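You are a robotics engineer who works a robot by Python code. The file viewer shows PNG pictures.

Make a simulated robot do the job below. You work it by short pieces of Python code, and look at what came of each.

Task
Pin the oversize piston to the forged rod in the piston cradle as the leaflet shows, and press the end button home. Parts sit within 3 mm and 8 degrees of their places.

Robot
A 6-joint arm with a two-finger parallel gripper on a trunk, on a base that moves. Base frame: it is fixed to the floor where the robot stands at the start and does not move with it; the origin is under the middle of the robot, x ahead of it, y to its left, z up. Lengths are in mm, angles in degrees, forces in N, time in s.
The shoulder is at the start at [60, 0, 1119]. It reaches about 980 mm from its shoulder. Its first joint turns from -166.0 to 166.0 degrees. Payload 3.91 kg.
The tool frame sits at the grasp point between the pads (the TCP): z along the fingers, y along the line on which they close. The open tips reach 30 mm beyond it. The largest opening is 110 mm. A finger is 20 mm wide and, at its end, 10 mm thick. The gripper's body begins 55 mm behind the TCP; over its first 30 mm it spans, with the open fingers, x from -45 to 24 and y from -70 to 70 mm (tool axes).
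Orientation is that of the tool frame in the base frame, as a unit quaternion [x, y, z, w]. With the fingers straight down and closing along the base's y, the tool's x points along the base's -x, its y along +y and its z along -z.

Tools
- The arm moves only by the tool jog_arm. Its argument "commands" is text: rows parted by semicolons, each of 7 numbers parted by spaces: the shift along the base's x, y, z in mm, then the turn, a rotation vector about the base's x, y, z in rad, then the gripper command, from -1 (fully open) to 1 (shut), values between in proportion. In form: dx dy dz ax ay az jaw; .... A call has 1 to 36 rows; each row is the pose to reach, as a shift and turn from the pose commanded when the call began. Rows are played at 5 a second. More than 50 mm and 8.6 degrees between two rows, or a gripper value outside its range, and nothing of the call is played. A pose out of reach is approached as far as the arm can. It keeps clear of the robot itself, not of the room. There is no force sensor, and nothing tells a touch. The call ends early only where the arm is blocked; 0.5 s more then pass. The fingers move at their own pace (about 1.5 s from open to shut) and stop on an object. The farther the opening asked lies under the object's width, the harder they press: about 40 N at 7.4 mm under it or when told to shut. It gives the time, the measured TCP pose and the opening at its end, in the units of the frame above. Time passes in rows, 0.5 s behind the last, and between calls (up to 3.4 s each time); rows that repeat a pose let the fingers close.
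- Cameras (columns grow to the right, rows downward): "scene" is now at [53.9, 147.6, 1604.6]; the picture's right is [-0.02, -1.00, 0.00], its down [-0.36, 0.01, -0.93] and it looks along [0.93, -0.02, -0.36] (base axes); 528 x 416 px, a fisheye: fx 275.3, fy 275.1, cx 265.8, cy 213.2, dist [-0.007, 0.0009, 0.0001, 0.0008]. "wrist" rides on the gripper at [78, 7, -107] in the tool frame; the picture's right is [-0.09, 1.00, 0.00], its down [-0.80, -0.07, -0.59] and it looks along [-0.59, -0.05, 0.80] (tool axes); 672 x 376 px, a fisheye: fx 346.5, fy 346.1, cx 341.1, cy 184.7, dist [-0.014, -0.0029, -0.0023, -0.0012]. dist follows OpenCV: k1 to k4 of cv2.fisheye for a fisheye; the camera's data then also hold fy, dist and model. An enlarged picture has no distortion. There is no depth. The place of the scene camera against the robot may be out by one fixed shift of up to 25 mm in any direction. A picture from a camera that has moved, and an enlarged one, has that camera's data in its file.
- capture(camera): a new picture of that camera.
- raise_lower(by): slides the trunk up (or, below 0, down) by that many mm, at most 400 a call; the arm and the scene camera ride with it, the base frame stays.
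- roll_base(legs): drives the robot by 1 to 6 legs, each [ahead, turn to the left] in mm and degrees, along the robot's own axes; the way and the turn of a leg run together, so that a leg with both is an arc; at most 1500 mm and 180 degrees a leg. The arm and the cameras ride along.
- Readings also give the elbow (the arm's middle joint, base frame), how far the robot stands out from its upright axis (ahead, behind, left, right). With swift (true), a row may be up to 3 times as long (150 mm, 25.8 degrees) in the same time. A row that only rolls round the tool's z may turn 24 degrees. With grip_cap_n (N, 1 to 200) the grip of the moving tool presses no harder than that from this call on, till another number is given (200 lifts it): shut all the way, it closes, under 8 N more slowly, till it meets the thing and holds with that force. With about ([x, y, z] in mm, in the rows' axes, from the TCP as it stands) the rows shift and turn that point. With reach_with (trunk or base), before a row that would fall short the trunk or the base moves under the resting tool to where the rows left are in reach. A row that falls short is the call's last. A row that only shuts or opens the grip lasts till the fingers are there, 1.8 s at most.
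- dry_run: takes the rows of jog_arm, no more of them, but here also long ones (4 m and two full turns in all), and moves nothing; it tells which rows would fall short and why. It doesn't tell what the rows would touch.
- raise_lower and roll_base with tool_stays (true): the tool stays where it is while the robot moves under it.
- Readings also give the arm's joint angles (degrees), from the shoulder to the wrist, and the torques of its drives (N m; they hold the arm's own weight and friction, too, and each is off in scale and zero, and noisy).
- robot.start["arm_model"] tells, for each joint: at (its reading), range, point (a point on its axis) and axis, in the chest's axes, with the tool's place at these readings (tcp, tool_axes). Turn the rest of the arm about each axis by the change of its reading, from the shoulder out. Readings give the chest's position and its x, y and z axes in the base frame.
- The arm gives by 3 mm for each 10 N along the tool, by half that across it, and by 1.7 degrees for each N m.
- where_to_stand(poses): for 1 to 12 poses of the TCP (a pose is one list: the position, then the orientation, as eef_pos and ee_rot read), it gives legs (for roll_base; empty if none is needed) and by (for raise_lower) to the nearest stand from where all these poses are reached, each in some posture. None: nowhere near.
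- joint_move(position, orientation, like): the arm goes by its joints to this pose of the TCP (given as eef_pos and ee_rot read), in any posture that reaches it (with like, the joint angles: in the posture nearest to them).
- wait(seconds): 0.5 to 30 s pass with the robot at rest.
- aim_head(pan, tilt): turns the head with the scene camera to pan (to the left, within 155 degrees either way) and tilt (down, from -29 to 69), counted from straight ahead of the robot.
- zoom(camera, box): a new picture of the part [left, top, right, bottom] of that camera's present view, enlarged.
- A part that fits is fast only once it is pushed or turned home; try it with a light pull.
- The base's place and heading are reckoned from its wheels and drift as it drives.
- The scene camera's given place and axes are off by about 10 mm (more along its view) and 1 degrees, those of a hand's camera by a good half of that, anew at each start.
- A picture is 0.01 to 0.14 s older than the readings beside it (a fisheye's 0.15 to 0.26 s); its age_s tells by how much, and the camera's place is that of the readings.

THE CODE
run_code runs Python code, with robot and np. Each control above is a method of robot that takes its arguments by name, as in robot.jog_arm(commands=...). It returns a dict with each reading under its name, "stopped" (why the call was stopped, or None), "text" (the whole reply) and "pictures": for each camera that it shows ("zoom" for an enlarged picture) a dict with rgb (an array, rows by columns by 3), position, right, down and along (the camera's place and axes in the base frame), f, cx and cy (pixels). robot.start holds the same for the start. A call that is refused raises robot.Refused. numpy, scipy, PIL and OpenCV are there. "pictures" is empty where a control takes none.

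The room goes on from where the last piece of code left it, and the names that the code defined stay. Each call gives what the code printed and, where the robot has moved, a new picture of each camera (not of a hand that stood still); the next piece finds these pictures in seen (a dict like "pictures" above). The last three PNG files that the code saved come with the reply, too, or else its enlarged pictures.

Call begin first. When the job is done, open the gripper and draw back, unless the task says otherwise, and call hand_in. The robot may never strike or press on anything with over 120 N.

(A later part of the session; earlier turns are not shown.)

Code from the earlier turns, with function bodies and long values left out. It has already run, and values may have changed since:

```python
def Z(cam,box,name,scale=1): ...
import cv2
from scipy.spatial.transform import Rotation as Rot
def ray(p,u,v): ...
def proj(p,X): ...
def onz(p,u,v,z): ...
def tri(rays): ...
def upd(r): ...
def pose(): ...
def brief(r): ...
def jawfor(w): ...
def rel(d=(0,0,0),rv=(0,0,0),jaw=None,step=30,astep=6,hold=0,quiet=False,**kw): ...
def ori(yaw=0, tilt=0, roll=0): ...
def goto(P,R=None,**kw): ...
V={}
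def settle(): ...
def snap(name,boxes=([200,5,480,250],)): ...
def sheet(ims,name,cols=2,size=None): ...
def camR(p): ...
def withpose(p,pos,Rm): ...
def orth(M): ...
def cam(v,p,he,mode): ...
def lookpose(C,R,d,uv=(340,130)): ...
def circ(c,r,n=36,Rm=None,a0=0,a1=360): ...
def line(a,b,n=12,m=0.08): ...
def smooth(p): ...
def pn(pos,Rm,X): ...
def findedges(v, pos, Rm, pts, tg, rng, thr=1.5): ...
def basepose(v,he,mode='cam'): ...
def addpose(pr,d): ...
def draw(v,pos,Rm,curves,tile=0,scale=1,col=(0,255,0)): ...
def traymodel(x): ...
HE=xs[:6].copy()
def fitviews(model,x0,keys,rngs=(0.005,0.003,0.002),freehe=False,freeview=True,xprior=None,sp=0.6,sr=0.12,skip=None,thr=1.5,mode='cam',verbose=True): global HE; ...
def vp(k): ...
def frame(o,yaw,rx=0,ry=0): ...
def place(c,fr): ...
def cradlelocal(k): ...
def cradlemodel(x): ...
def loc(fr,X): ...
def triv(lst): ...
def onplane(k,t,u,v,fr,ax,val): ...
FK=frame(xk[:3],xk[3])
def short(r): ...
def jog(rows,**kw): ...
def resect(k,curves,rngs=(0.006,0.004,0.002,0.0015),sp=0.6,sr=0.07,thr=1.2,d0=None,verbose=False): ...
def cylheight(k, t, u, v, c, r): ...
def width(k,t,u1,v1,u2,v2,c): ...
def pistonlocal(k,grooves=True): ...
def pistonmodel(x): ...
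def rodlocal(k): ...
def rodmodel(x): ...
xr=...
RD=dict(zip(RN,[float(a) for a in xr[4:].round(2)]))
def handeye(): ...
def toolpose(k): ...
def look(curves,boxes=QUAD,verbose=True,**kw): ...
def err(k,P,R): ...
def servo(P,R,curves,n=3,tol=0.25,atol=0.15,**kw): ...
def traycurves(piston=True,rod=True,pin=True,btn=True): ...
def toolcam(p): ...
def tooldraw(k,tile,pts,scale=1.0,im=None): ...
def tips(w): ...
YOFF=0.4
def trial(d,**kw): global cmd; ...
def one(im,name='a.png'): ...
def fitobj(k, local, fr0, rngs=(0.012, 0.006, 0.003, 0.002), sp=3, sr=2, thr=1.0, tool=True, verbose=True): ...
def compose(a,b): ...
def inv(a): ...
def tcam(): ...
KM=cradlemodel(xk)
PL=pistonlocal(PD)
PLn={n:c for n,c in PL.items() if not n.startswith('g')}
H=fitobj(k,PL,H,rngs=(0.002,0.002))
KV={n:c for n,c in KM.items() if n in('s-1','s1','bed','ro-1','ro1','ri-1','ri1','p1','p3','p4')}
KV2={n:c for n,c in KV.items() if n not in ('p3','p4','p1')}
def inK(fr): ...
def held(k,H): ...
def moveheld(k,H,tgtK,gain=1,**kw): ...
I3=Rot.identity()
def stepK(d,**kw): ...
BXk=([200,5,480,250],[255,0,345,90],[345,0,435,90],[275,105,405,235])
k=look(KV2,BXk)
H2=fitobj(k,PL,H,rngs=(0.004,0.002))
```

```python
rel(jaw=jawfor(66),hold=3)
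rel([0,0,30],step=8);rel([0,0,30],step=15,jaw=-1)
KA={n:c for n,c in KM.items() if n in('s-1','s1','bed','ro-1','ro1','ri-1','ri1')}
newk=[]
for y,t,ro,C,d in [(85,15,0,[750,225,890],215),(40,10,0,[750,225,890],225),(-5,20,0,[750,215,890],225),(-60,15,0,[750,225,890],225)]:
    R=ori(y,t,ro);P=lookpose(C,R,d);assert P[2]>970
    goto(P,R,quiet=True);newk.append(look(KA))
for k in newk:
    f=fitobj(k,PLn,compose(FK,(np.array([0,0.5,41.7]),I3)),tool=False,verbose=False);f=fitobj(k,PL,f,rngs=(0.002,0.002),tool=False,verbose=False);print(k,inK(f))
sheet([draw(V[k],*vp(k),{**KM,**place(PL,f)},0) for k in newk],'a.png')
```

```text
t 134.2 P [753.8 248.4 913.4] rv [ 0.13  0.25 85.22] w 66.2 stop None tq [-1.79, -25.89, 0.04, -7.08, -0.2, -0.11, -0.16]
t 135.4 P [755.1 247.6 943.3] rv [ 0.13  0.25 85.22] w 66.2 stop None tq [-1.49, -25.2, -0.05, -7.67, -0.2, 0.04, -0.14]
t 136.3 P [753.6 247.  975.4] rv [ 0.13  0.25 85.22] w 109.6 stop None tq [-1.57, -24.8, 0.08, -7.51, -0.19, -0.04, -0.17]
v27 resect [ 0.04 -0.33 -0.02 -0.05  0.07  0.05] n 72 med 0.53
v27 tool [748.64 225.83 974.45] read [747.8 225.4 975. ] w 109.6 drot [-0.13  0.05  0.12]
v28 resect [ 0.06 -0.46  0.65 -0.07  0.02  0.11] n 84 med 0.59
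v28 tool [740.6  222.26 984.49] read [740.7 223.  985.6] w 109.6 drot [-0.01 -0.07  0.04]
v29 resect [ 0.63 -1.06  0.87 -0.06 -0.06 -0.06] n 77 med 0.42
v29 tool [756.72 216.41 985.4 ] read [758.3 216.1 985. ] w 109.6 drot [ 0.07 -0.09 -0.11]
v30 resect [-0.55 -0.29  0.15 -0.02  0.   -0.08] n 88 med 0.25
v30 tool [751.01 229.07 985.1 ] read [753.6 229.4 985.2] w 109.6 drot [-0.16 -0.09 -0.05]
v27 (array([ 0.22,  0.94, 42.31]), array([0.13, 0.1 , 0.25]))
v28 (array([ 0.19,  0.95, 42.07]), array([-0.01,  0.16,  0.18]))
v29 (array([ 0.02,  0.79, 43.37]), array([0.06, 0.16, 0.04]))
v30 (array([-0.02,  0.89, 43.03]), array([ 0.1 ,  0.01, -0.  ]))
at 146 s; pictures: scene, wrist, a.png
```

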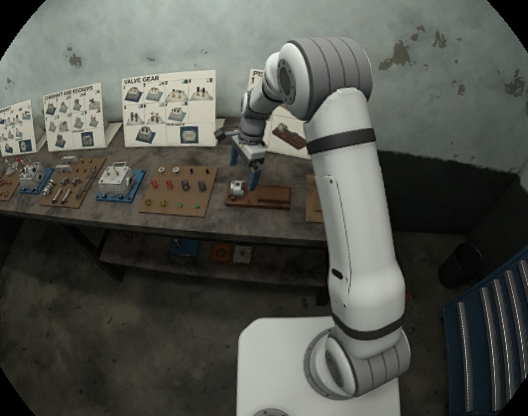

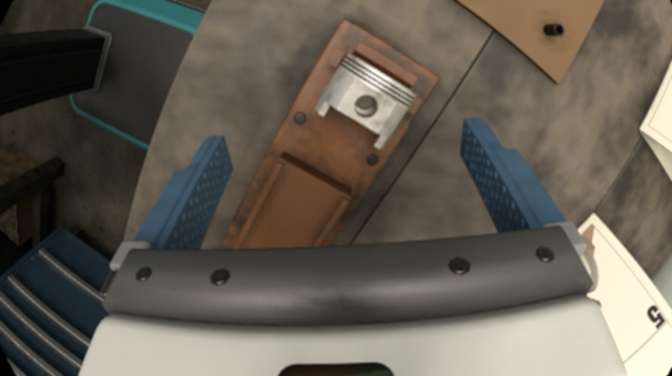

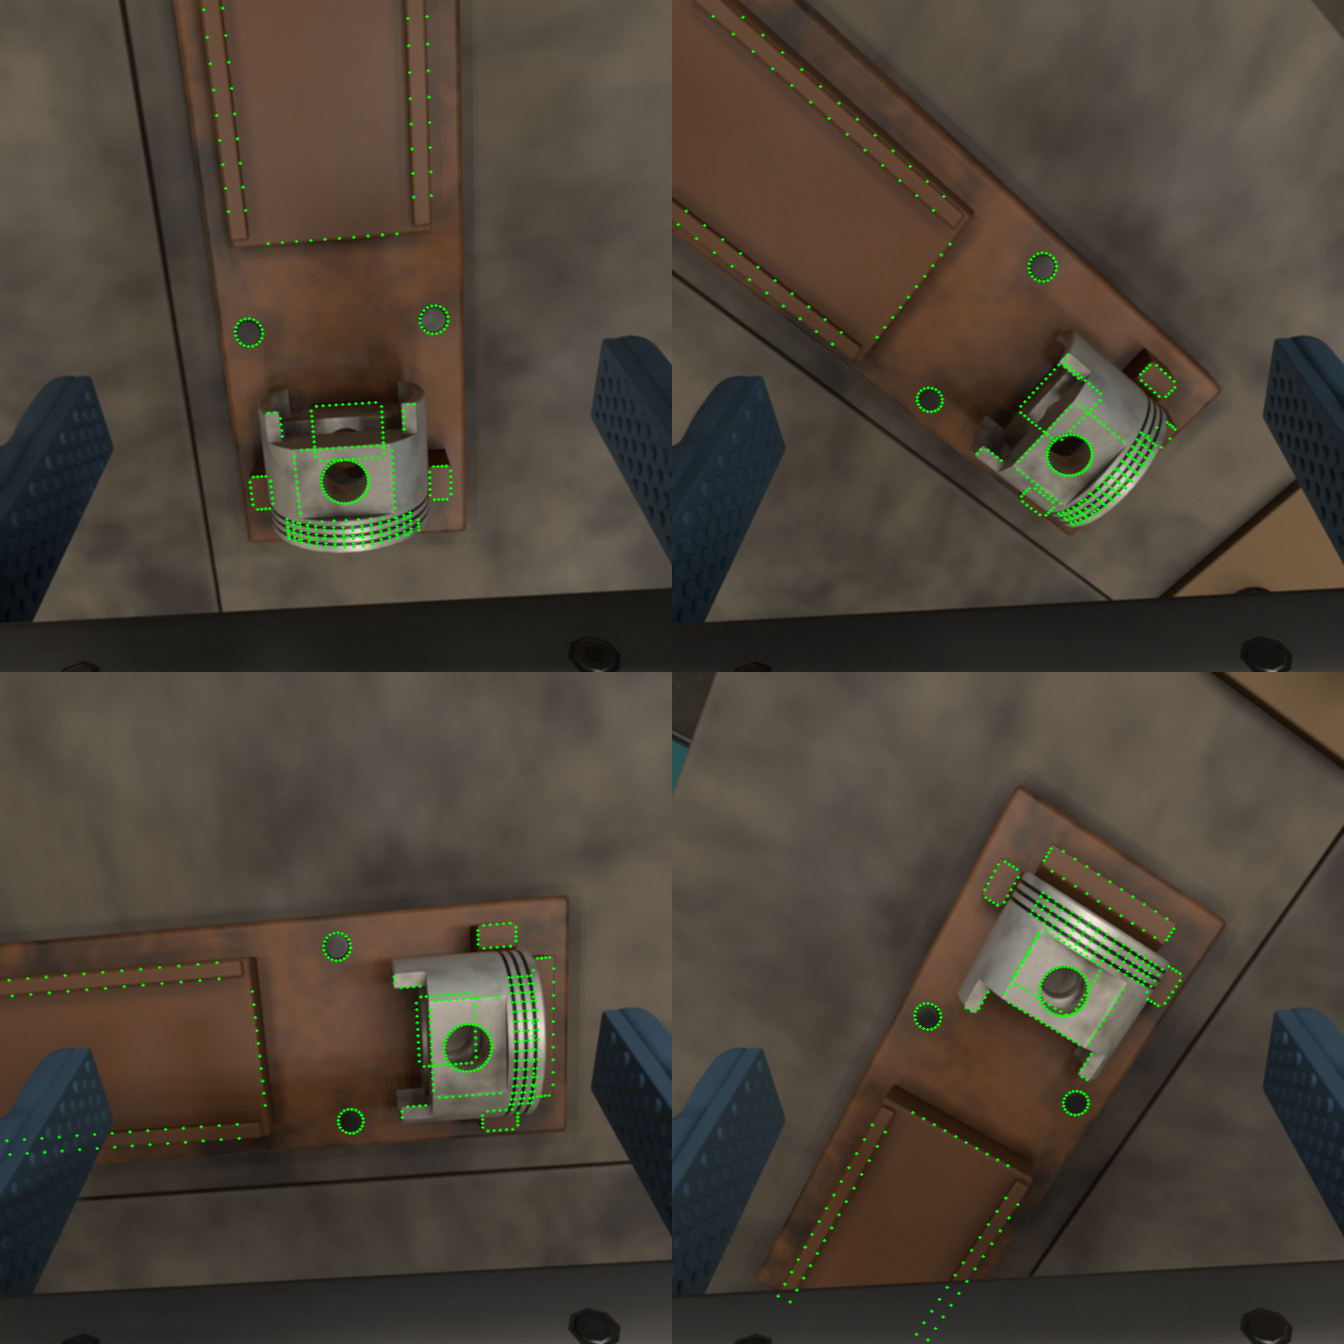

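```python
def pistonK(x):
    c=place(PL,frame(x[:3],*x[3:6]));c.update(KA);c.update({n:KM[n] for n in KM if n[0]=='k'});return c
x0=np.r_[compose(FK,(np.array([0.1,0.9,42.4]),I3))[0],-4.9,0,0]
xq=fitviews(pistonK,x0,newk,rngs=(0.003,0.002),sr=0.07)
FQ=frame(xq[:3],*xq[3:6]);print(xq,inK(FQ))
FR=frame(xr[:3],xr[3])
for v in (207,240,296): print('shank',onplane('s2',1,560,v,FR,0,-7.9))
def fullray(k,u,v): return ray(withpose(V[k]['full'],*vp(k)),u,v)
a=tri([fullray('u11',176,83),fullray('s2',295,192)]);b=tri([fullray('u11',140,178),fullray('t5',592,176),fullray('v4',21,86)]);c=tri([fullray('t5',626,112),fullray('v4',37,155)])
print(a,b,c)
```

```text
rng 0.003 n 1213 med 0.202
rng 0.002 n 1207 med 0.182
[753.84 250.28 914.73  -4.97  -0.02  -0.07] (array([ 0.11,  0.82, 42.54]), array([-0.02, -0.07,  0.01]))
shank [ -7.9  -54.67 -15.87]
shank [ -7.9  -54.72 -10.85]
shank [ -7.9  -54.79  -2.52]
(array([ 887.94, -136.92,  853.05]), [0.27, 0.27]) (array([931.08, -82.72, 912.5 ]), [1.83, 0.91, 2.58]) (array([950.71, -26.14, 910.57]), [0.13, 0.13])
at 146 s; pictures: none, as the robot has not moved
```

```python
Rg=ori(-90+xr[3]);Pg=FR[0]+FR[1].apply([0,-57,-10.3+30])-Rg.apply([0,YOFF,0]);print(Pg)
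goto([760,60,1000],Rg,jaw=jawfor(40))
goto(Pg+[0,0,60],Rg,hold=4)
TC=traycurves(piston=False)
k=look(TC);print(err(k,Pg,Rg))
dp,dr=err(k,Pg+[0,0,18],Rg);rel(dp,dr,step=10,hold=4)
k=look(TC);print(err(k,Pg,Rg))
one(draw(V[k],*vp(k),TC,0,1.5))
```

```text
[799.53 -85.02 895.01]
t 147.8 P [ 757.2   59.1 1001.1] rv [  0.    -0.13 -95.11] w 49.0 stop None tq [-1.8, -22.1, 0.78, -7.11, -0.18, 0.04, -0.21]
t 150.1 P [796.8 -84.6 954.6] rv [  0.     0.26 -94.46] w 39.5 stop None tq [-1.57, -25.58, 0.03, -6.91, -0.24, -0.18, -0.11]
v31 resect [-1.12  1.18  1.07  0.01  0.06  0.03] n 233 med 0.4
v31 tool [797.72 -83.34 953.56] read [796.9 -84.6 954.6] w 39.5 drot [-0.07  0.03 -0.03]
(array([  1.81,  -1.68, -58.55]), array([-0.1 , -0.18, -0.36]))
t 152.5 P [801.  -86.9 913.6] rv [  0.26  -0.26 -94.94] w 39.5 stop None tq [-2.01, -25.26, 0.39, -7.33, -0.15, -0.17, -0.16]
v32 resect [-0.19  0.97  1.08  0.02  0.02  0.05] n 196 med 0.57
v32 tool [800.53 -85.35 913.3 ] read [801.1 -86.9 913.5] w 39.5 drot [ 0.    0.03 -0.02]
(array([ -1.  ,   0.33, -18.3 ]), array([0.01, 0.3 , 0.11]))
at 153 s; pictures: scene, wrist, a.png
```

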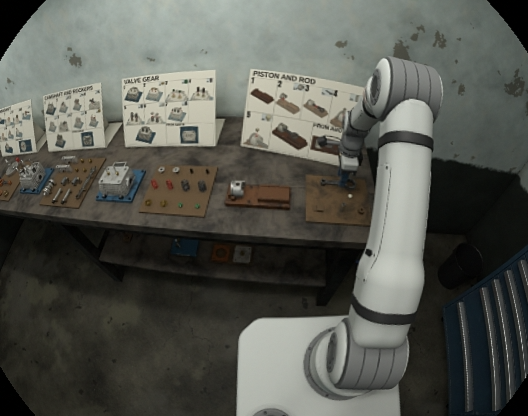

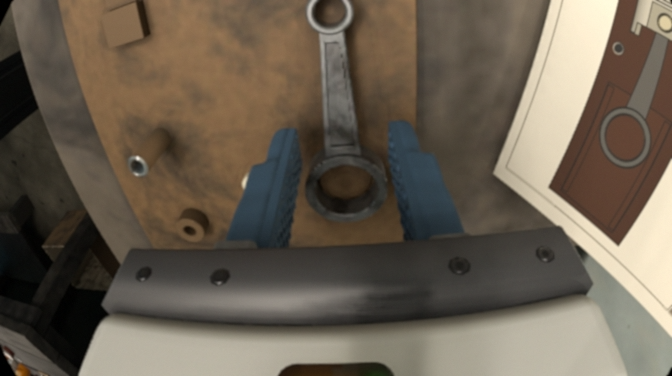

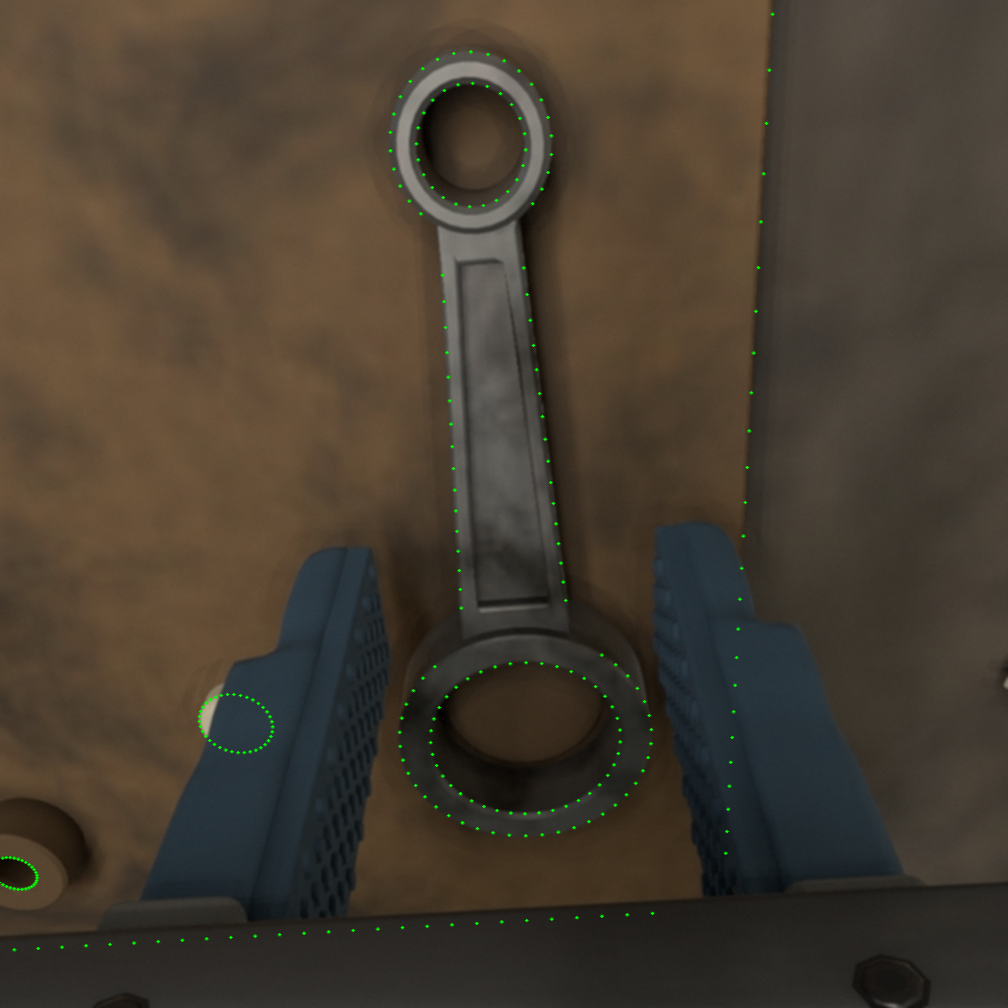

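```python
rel([-0.6,0.2,-18.3],[0,0.2,0.05],step=4,hold=5,jaw=jawfor(28))
TC=traycurves(piston=False,btn=False)
k=look(TC);print(err(k,Pg,Rg))
one(draw(V[k],*vp(k),TC,0,1.5))
```

```text
t 155.1 P [800.6 -86.7 894.6] rv [  0.     0.26 -94.94] w 27.6 stop None tq [-1.87, -26.45, 0.13, -6.42, -0.11, -0.08, -0.17]
v33 resect [ 0.22  1.12  1.82 -0.04  0.01  0.05] n 140 med 0.55
v33 tool [801.32 -84.99 895.62] read [800.6 -86.7 894.7] w 27.6 drot [-0.07  0.08 -0.02]
(array([-1.79, -0.04, -0.61]), array([-0.1 , -0.24,  0.12]))
at 156 s; pictures: scene, wrist, a.png
```

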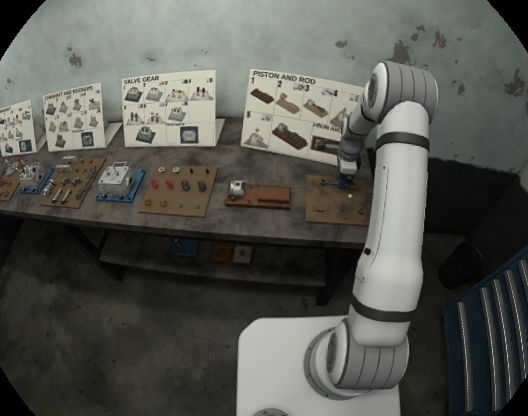

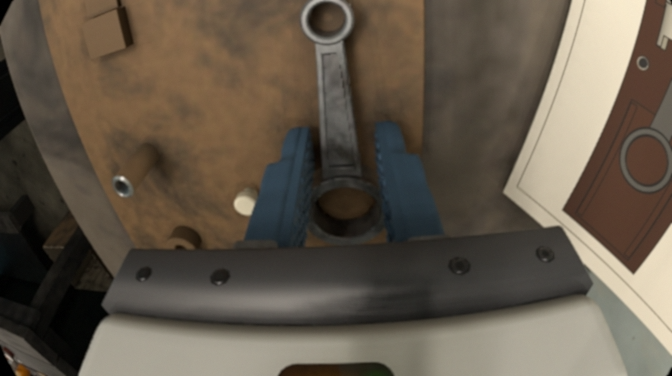

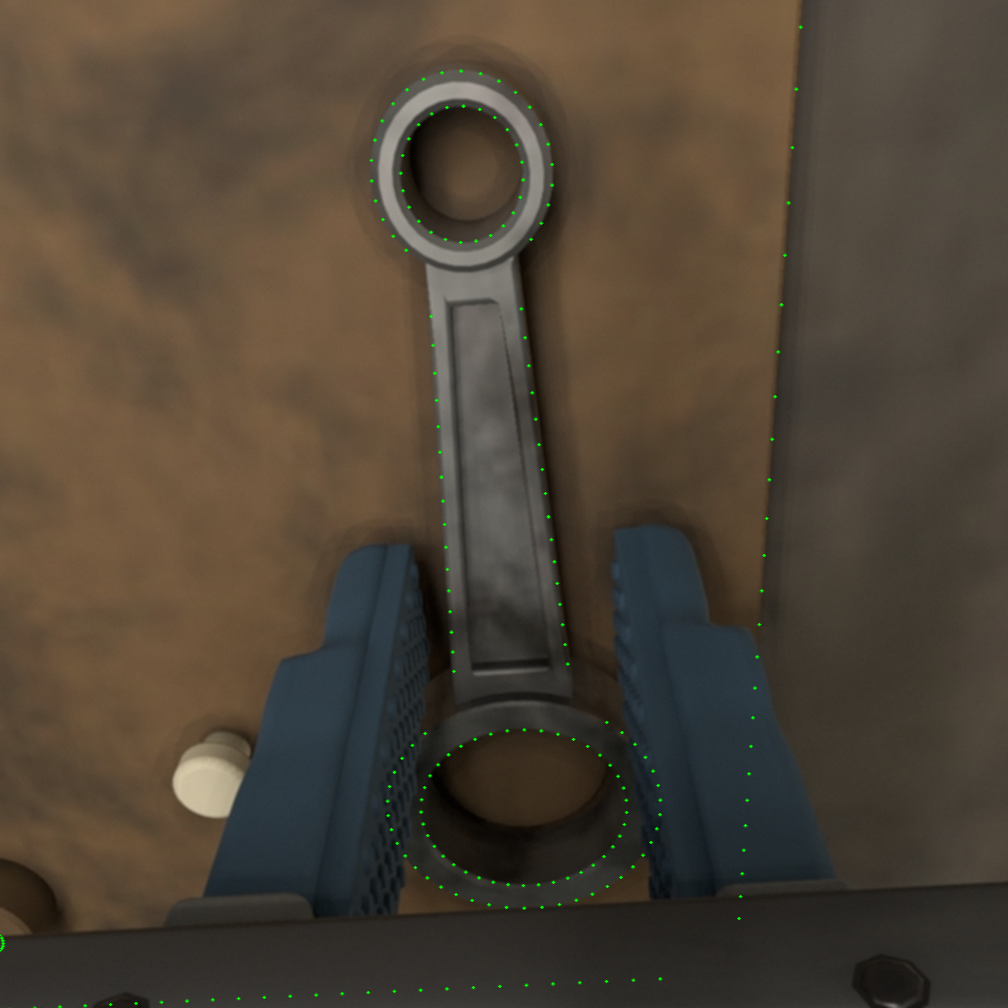

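```python
rel([-1.8,0,-0.3],step=1,hold=5)
k=look(TC);e=err(k,Pg,Rg);print(e)
if abs(e[0][0])>0.7:
    rel([e[0][0]*0.7,0,0],hold=5);k=look(TC);e=err(k,Pg,Rg);print(e)
kpre=k
r=rel(jaw=1,grip_cap_n=40,hold=3)
k=look(TC);print(err(k,Pg,Rg))
one(draw(V[k],*vp(k),TC,0,1.5))
```

```text
t 157.1 P [800.6 -87.5 895.3] rv [  0.     0.26 -94.94] w 27.6 stop None tq [-1.89, -25.57, 0.0, -6.55, -0.15, -0.09, -0.16]
v34 resect [-0.81  1.11  0.56  0.05 -0.11 -0.07] n 127 med 0.86
v34 tool [798.85 -85.56 894.36] read [800.5 -87.5 895.3] w 27.6 drot [-0.16 -0.04 -0.08]
(array([0.68, 0.54, 0.65]), array([-0.01, -0.11,  0.18]))
t 159.0 P [797.8 -86.6 894.8] rv [ -0.13   0.26 -94.94] w 16.5 stop None tq [-1.49, -26.52, 0.11, -6.49, -0.18, -0.11, -0.19]
v35 resect [ 0.09 -0.95 -2.74  0.07 -0.01  0.01] n 92 med 0.78
v35 tool [798.82 -87.3  892.4 ] read [797.8 -86.6 894.8] w 16.5 drot [ 0.05 -0.06 -0.02]
(array([0.71, 2.28, 2.61]), array([-0.14, -0.18,  0.11]))
at 160 s; pictures: scene, wrist, a.png
```

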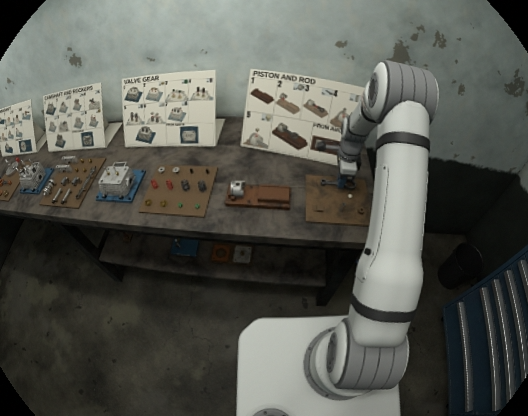

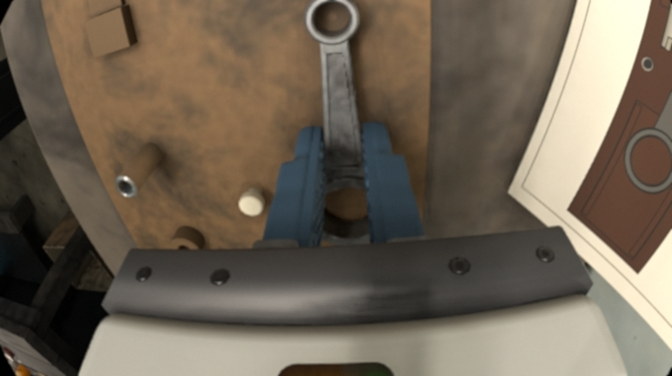

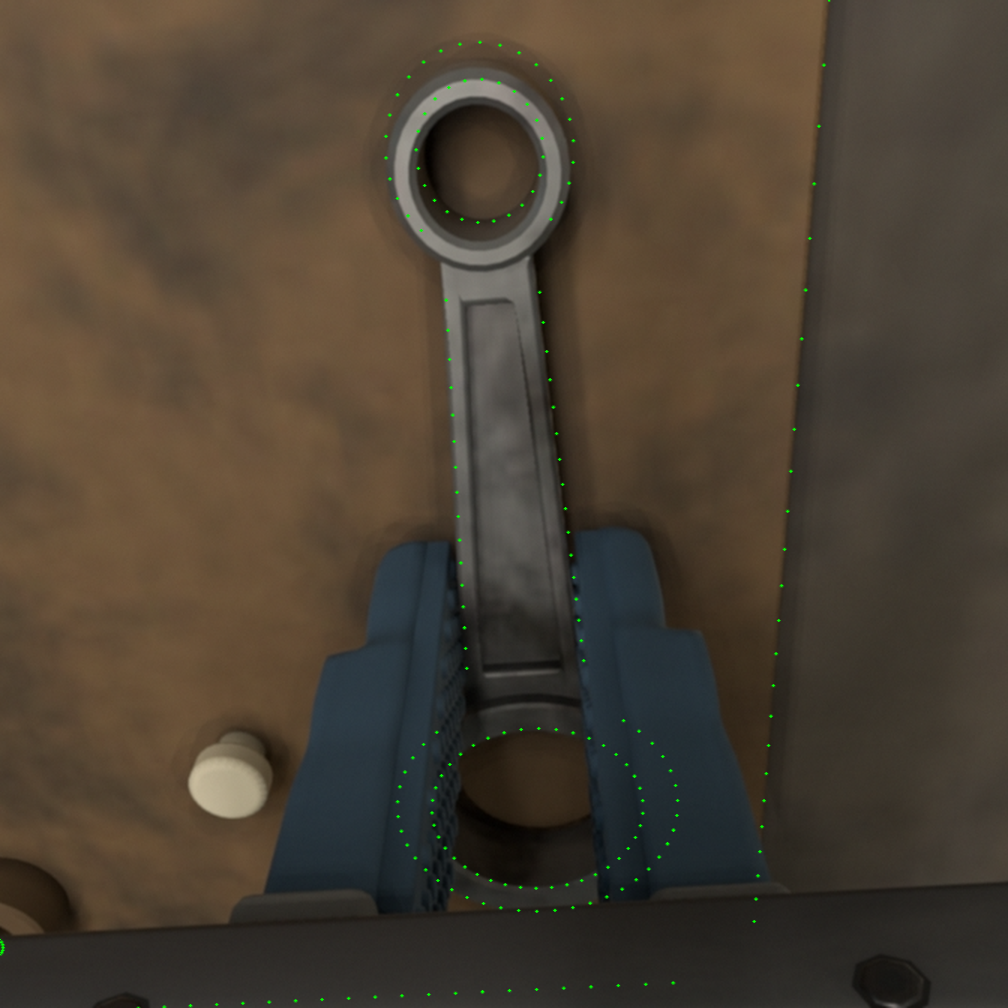

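```python
def gradimg(p):
    if 'gx' not in p:
        sm=smooth(p);p['gx']=np.gradient(sm,axis=1);p['gy']=np.gradient(sm,axis=0)
    return p['gx'],p['gy']
def score(v,pos,Rm,pts,tg):
    p=v['z'][0];gx,gy=gradimg(p)
    a=pn(pos,Rm,pts);t=pn(pos,Rm,pts+0.05*tg)-a;t/=np.linalg.norm(t,axis=1)[:,None]+1e-12
    uv=np.round(a*p['f']+[p['cx'],p['cy']]).astype(int);ok=(uv>=0).all(1)&(uv<p['rgb'].shape[0]).all(1)
    u=uv[ok];t=t[ok]
    g=np.linalg.norm(gx[u[:,1],u[:,0]]*t[:,1:2]-gy[u[:,1],u[:,0]]*t[:,0:1],axis=1)
    return np.sum(np.minimum(g,8))
_resect=resect
def resect(k,curves,**kw):
    v=V[k];pr=basepose(v,HE)
    pts=np.concatenate([c[0] for c in curves.values()]);tg=np.concatenate([c[1] for c in curves.values()])
    best=(-1,None)
    for a in np.arange(-2.4,2.41,0.2):
        for b in np.arange(-2.4,2.41,0.2):
            for c in (-2.5,-1.25,0,1.25):
                d=pr[1]@[a,b,c];s=score(v,pr[0]+d,pr[1],pts,tg)
                if s>best[0]: best=(s,d)
    kw.setdefault('rngs',(0.004,0.002,0.0015));kw.setdefault('sp',1.0)
    return _resect(k,curves,d0=np.r_[best[1],0,0,0],**kw)
for kk in ['v31','v32','v33','v34','v35']:
    resect(kk,TC,verbose=True);print(err(kk,Pg,Rg))
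# richer rod model
RN2=['L','bo','bi','so','si','w0','w1','sz','sd','a1','a2','b2','q0','q1','qy0','qy1']
R2=dict(RD);R2.update(a1=8.9,a2=7.5,b2=17.3,q0=3.2,q1=5.9,qy0=-13.5,qy1=-65)
def rodlocal2(k):
    k={**RD,**k};c=rodlocal(k)
    c['a1']=circ([0,0,0],k['a1'],24);c['a2']=circ([0,0,0],k['a2'],24)
    c['si']=circ([0,0,-0.8],k['si'],24);c['so']=circ([0,0,-0.9],k['so'],24,None,-50,230)
    z=k['sz']+0.3
    c['qa']=line([-k['q0'],k['qy0'],z],[k['q0'],k['qy0'],z],4,.2);c['qb']=line([-k['q1'],k['qy1'],z],[k['q1'],k['qy1'],z],6,.15)
    for s in (-1,1): c['q%d'%s]=line([s*k['q0'],k['qy0'],z],[s*k['q1'],k['qy1'],z],12)
    return c
for uv in [(447,300),(499,299),(549,672),(471,674)]: print(onplane('v33',0,uv[0]/1.5,uv[1]/1.5,FR,2,-2.2))
one(draw(V['v33'],*vp('v33'),place(rodlocal2(R2),FR),0,2))
```

```text
v31 resect [-1.19  1.2   1.12  0.01  0.04  0.04] n 217 med 0.4
(array([  1.83,  -1.7 , -58.6 ]), array([-0.1 , -0.17, -0.37]))
v32 resect [-0.2   1.01  1.04  0.    0.02  0.07] n 184 med 0.55
(array([ -1.01,   0.33, -18.27]), array([0.03, 0.3 , 0.1 ]))
v33 resect [ 0.24  1.12  1.87 -0.04  0.02  0.04] n 139 med 0.51
(array([-1.8 , -0.05, -0.65]), array([-0.11, -0.25,  0.12]))
v34 resect [-0.56  1.87  1.14  0.01 -0.02 -0.03] n 157 med 0.54
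(array([ 0.55, -0.13, -0.01]), array([ 0.03, -0.2 ,  0.14]))
v35 resect [ 0.68  1.6  -0.56 -0.04 -0.02  0.01] n 118 med 0.56
(array([ 0.12, -0.08,  0.29]), array([-0.03, -0.17,  0.12]))
[ -3.18 -13.11  -2.2 ]
[  2.92 -13.49  -2.2 ]
[  5.66 -66.35  -2.2 ]
[ -5.8  -65.82  -2.2 ]
at 160 s; pictures: a.png
```

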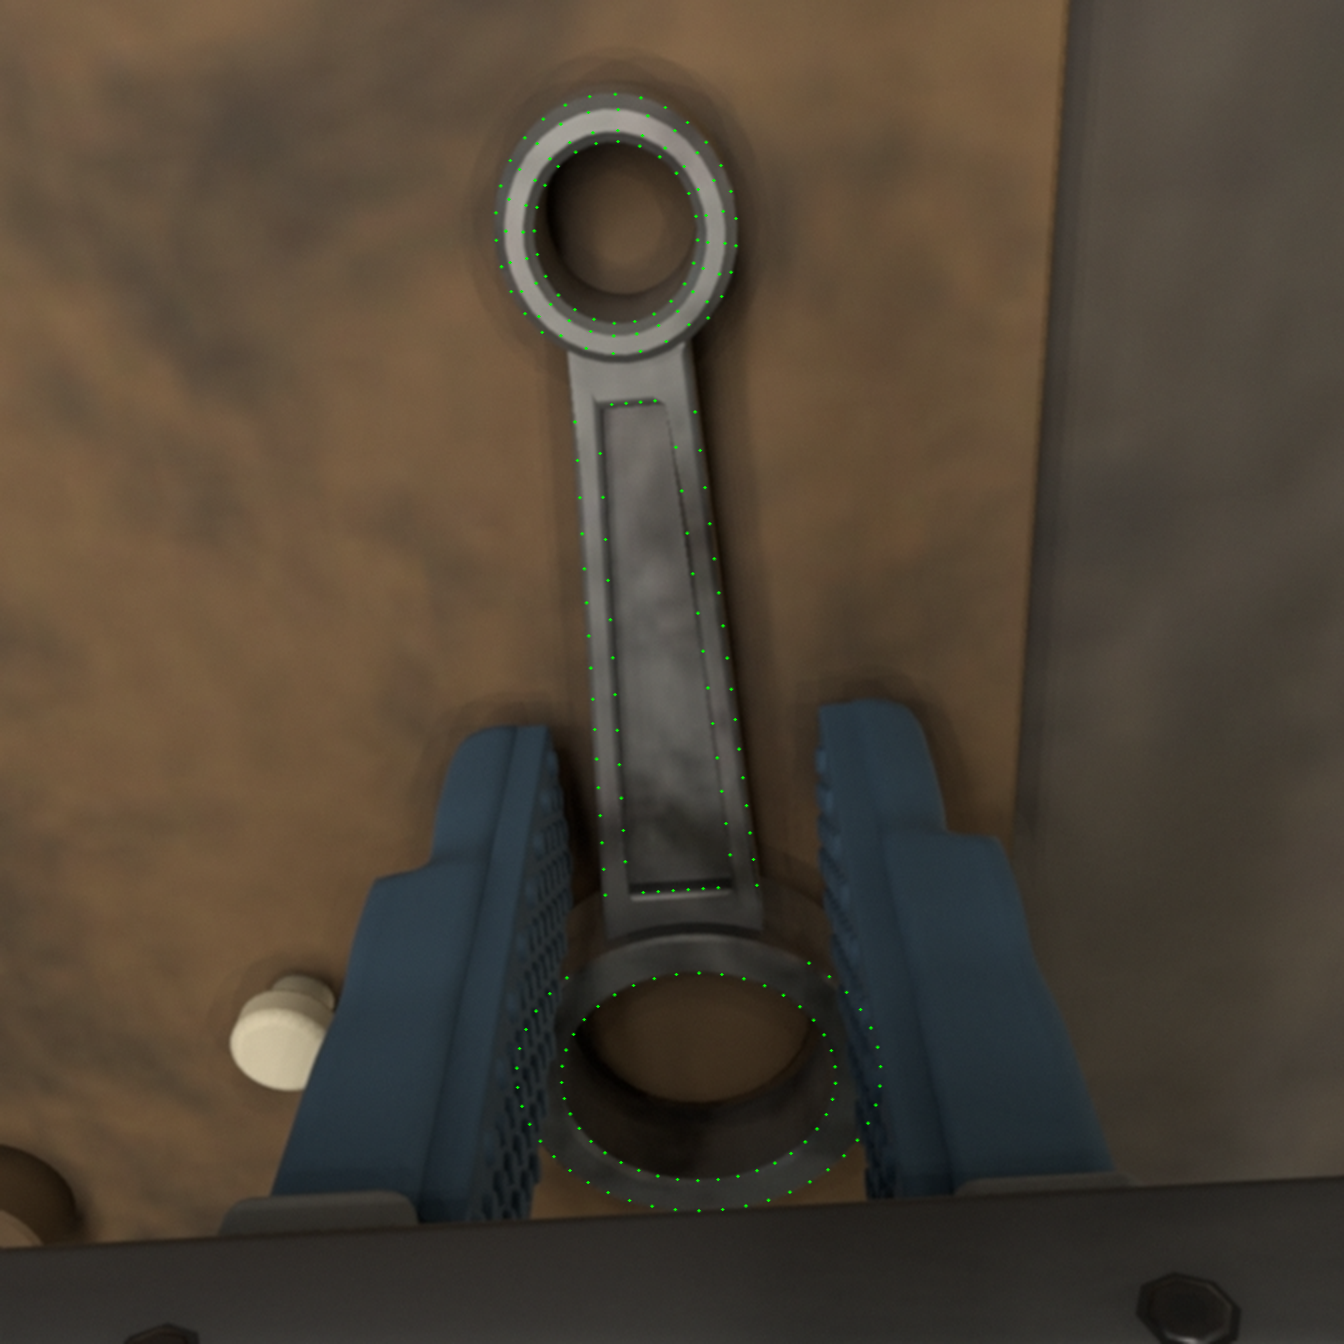

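```python
BXr=([200,5,480,250],[295,0,365,70],[310,165,385,240],[300,60,380,140])
RL=rodlocal2(R2)
kref=look({**TC,**place(RL,FR)},BXr)
HR=compose(inv(toolpose(kref)),FR);print(HR[0],(HR[1]).as_rotvec(degrees=True))
rel([0,0,12],step=3);rel([0,0,60],step=15)
k=look(None,BXr)
def flick(ka,kb,t):
    a=cv2.cvtColor(V[ka]['z'][t]['rgb'],cv2.COLOR_RGB2GRAY).astype(float);b=cv2.cvtColor(V[kb]['z'][t]['rgb'],cv2.COLOR_RGB2GRAY).astype(float)
    a=a/a.mean()*100;b=b/b.mean()*100
    return np.clip(np.stack([a,b,b],-1),0,255).astype(np.uint8)
RLv={n:c for n,c in RL.items() if n not in('bo','bi','qb')}
RLv['biA']=circ([0,-RD['L'],-RD['sd']-0.5],RD['bi'],8,None,70,110);RLv['biB']=circ([0,-RD['L'],-RD['sd']-0.5],RD['bi'],8,None,255,285);RLv['boB']=circ([0,-RD['L'],-RD['sd']-0.4],RD['bo'],8,None,258,282)
for kk in (kref,k): fitobj(kk,RLv,HR,rngs=(0.003,0.002,0.0015),sp=1,sr=1)
sheet([flick(kref,k,1),flick(kref,k,2),draw(V[k],*tcam(),place(RLv,HR),1),draw(V[k],*tcam(),place(RLv,HR),2)],'a.png')
```

```text
v36 resect [ 0.69  1.76 -0.62 -0.09 -0.02  0.03] n 274 med 0.46
v36 tool [799.46 -84.9  894.73] read [797.8 -86.6 894.8] w 16.5 drot [-0.12 -0.07 -0.  ]
[56.9   0.44 19.38] [127.33 127.11  -0.23]
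t 161.3 P [800.  -87.6 906.3] rv [ -0.13   0.26 -94.94] w 16.5 stop None tq [-2.04, -27.05, 0.14, -6.47, -0.18, -0.16, -0.17]
t 162.6 P [799.1 -87.4 967. ] rv [ -0.13   0.26 -94.94] w 16.5 stop None tq [-1.78, -25.04, 0.61, -7.76, -0.2, 0.02, -0.15]
v37 tool [798.66 -87.27 965.69] read [799.  -87.4 966.8] w 16.5 drot [ 0.02  0.02 -0.11]
fitobj [-0.01  0.03  0.31  0.33 -0.97  0.24] n 169 med 0.38
fitobj [-0.01  0.03  0.29  0.2  -1.03  0.21] n 161 med 0.35
at 163 s; pictures: scene, wrist, a.png
```

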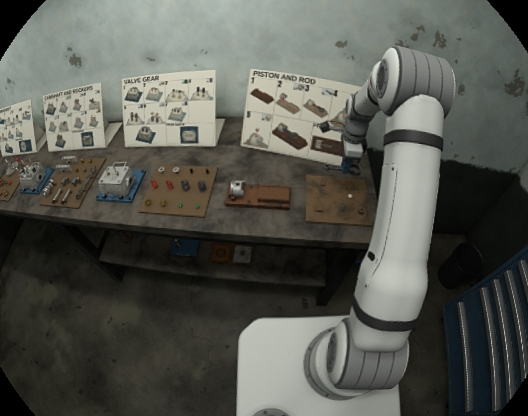

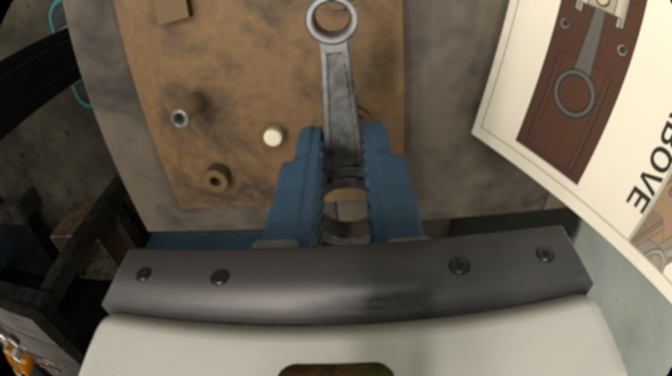

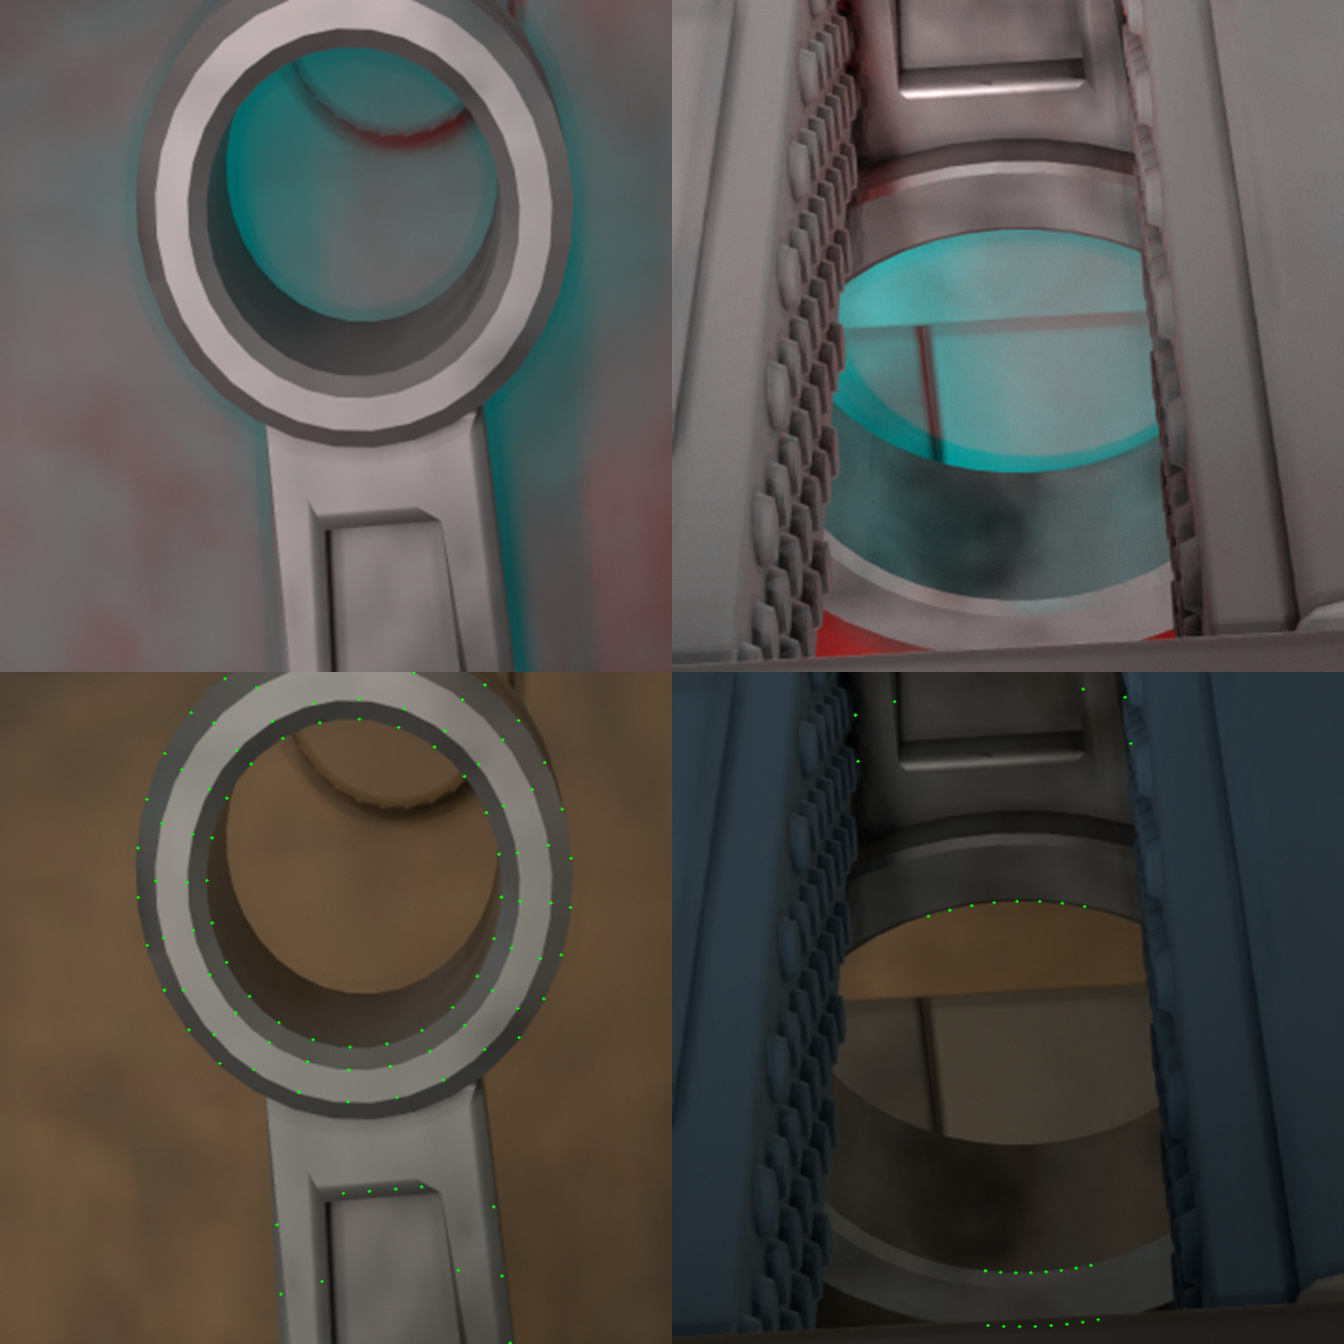

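```python
def inQ(fr):
    o,Rm=compose(inv(FQ),fr);return o,Rm.as_rotvec(degrees=True)
def toolfor(H,p): return compose(compose(FQ,(np.array(p,float),I3)),inv(H))
ZE=-14.1
Tt=toolfor(HR,[0,-36,ZE]);print(Tt[0])
goto(Tt[0]+[0,0,50],Tt[1],step=25,hold=3)
PQ=place(PL,FQ)
KR={n:KM[n] for n in('s-1','s1','ro-1','ro1','ri-1','ri1')}
BXq=([200,5,480,250],[215,0,335,120],[345,0,465,120],[295,0,365,70])
k=look(KR,BXq);print(inQ(held(k,HR)))
dp,dr=err(k,Tt[0]+[0,0,8],Tt[1]);rel(dp,dr,step=8,hold=5)
k=look(KR,BXq);print(inQ(held(k,HR)))
one(draw(V[k],*vp(k),{**KM,**PQ},0,1.5))
```

```text
[745.31 157.79 920.09]
t 165.9 P [744.2 159.1 970.3] rv [ -0.13   0.26 -94.94] w 16.5 stop None tq [-1.27, -23.64, 0.6, -7.51, -0.23, -0.12, -0.14]
v38 resect [-0.41  1.53  0.76  0.03  0.01 -0.02] n 67 med 0.24
v38 tool [744.22 159.12 970.09] read [744.3 158.7 970.3] w 16.5 drot [-0.01  0.01 -0.14]
(array([ -1.18, -34.75,  36.02]), array([ 0.13,  0.16, -0.02]))
t 168.7 P [745.4 158.1 928.6] rv [ -0.13  -0.52 -94.94] w 16.5 stop None tq [-1.83, -25.04, 0.54, -6.88, -0.15, 0.01, -0.2]
v39 resect [-0.7   1.2   0.94  0.02 -0.02 -0.11] n 61 med 0.32
v39 tool [746.15 158.92 928.19] read [745.3 158.1 928.6] w 16.5 drot [ 0.09 -0.01 -0.12]
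(array([  0.87, -34.89,  -6.23]), array([-0.23, -0.35, -0.  ]))
at 169 s; pictures: scene, wrist, a.png
```

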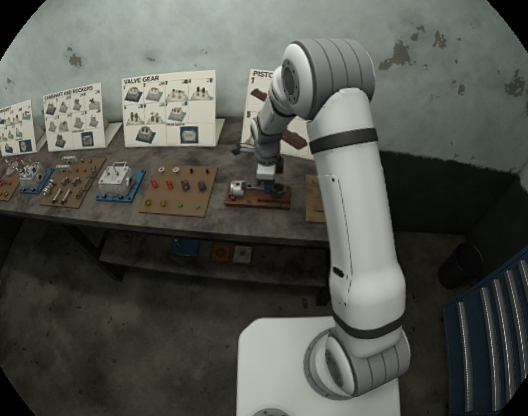

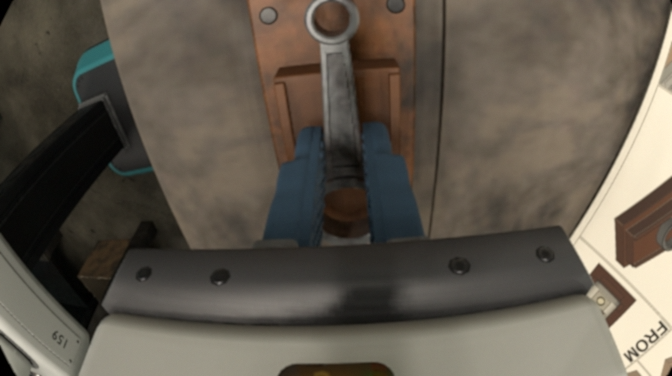

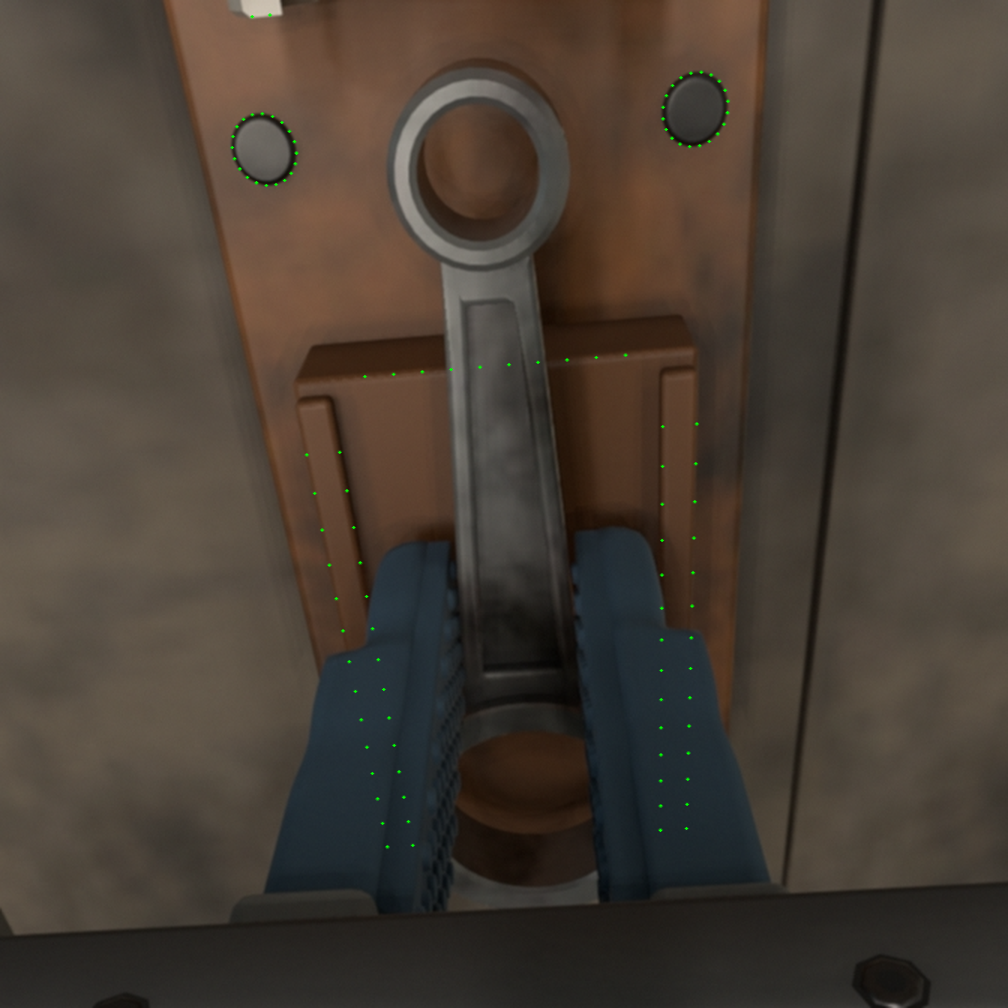

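```python
def stepQ(d,rv=(0,0,0),**kw): return rel(FQ[1].apply(d),FQ[1].apply(rv),**kw)
stepQ([-0.6,8,-7.6],[0.2,0.3,0],step=2,hold=5)
KR2={**{n:KM[n] for n in('s-1','s1','bed')},**{n:(KM[n][0][:7],KM[n][1][:7]) for n in ('ro-1','ro1','ri-1','ri1')},**{n:PQ[n] for n in('te-1','te1','ti-1','ti1')}}
k=look(KR2,BXq);print(inQ(held(k,HR)))
one(draw(V[k],*vp(k),{**KM,**PQ},0,1.5))
sc=Z('scene',[222,170,282,215],'b.png',1.6)
```

```text
t 171.5 P [747.4 165.  920.6] rv [  0.26   0.   -94.94] w 16.5 stop None tq [-2.06, -24.34, 0.47, -6.62, -0.13, -0.1, -0.14]
v40 resect [ 0.   -0.27  1.3   0.02 -0.01 -0.03] n 71 med 0.29
v40 tool [746.75 166.14 920.38] read [747.4 165.  920.5] w 16.5 drot [-0.11  0.02 -0.16]
(array([  0.84, -27.52, -13.68]), array([ 0.12, -0.24, -0.05]))
at 172 s; pictures: scene, wrist, a.png, b.png
```

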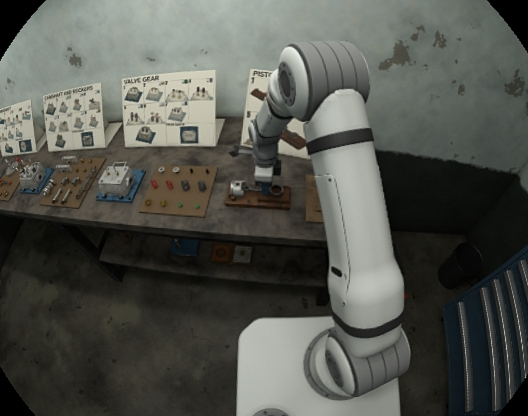

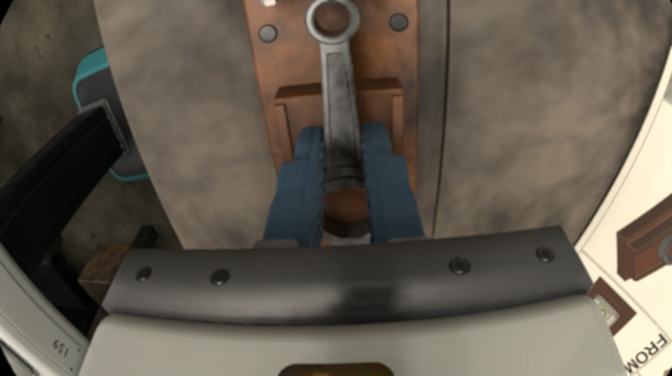

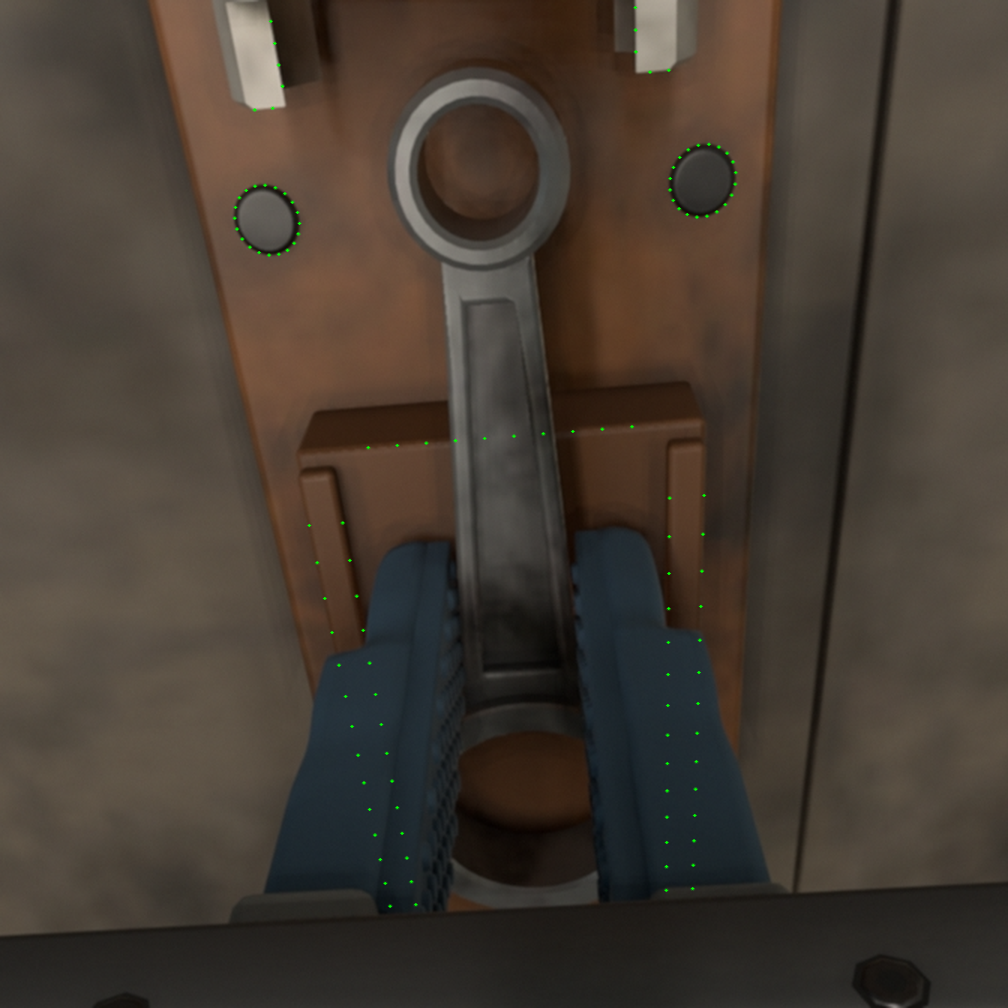

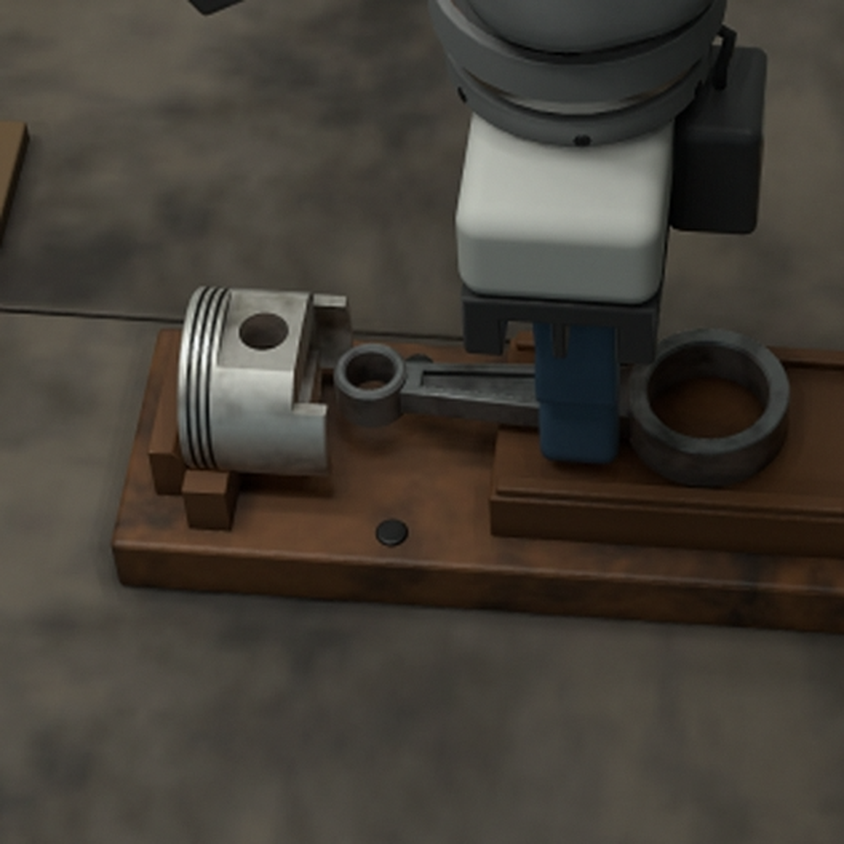

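```python
stepQ([-0.6,6,-0.7],step=1,hold=5)
KR3={**KR2,**{n:PQ[n] for n in PQ if not n.startswith('g')}}
k=look(KR3,BXq+([310,165,385,240],));print(inQ(held(k,HR)));fitobj(k,RLv,HR,rngs=(0.003,0.002,0.0015),sp=1,sr=1)
one(draw(V[k],*vp(k),{**KM,**PQ},0,1.5))
```

```text
t 174.5 P [745.7 170.5 920.9] rv [  0.26   0.   -94.94] w 16.5 stop None tq [-1.52, -24.07, 0.27, -6.58, -0.2, -0.19, -0.19]
v41 resect [ 0.33  1.2  -0.38  0.03 -0.02 -0.07] n 88 med 0.33
v41 tool [745.72 172.07 919.64] read [745.7 170.5 920.9] w 16.5 drot [-0.13  0.05 -0.16]
(array([ -0.71, -21.71, -14.45]), array([ 0.1 , -0.21, -0.04]))
fitobj [ 0.04  0.03 -0.04 -0.08 -0.48  0.09] n 148 med 0.32
at 175 s; pictures: scene, wrist, a.png
```

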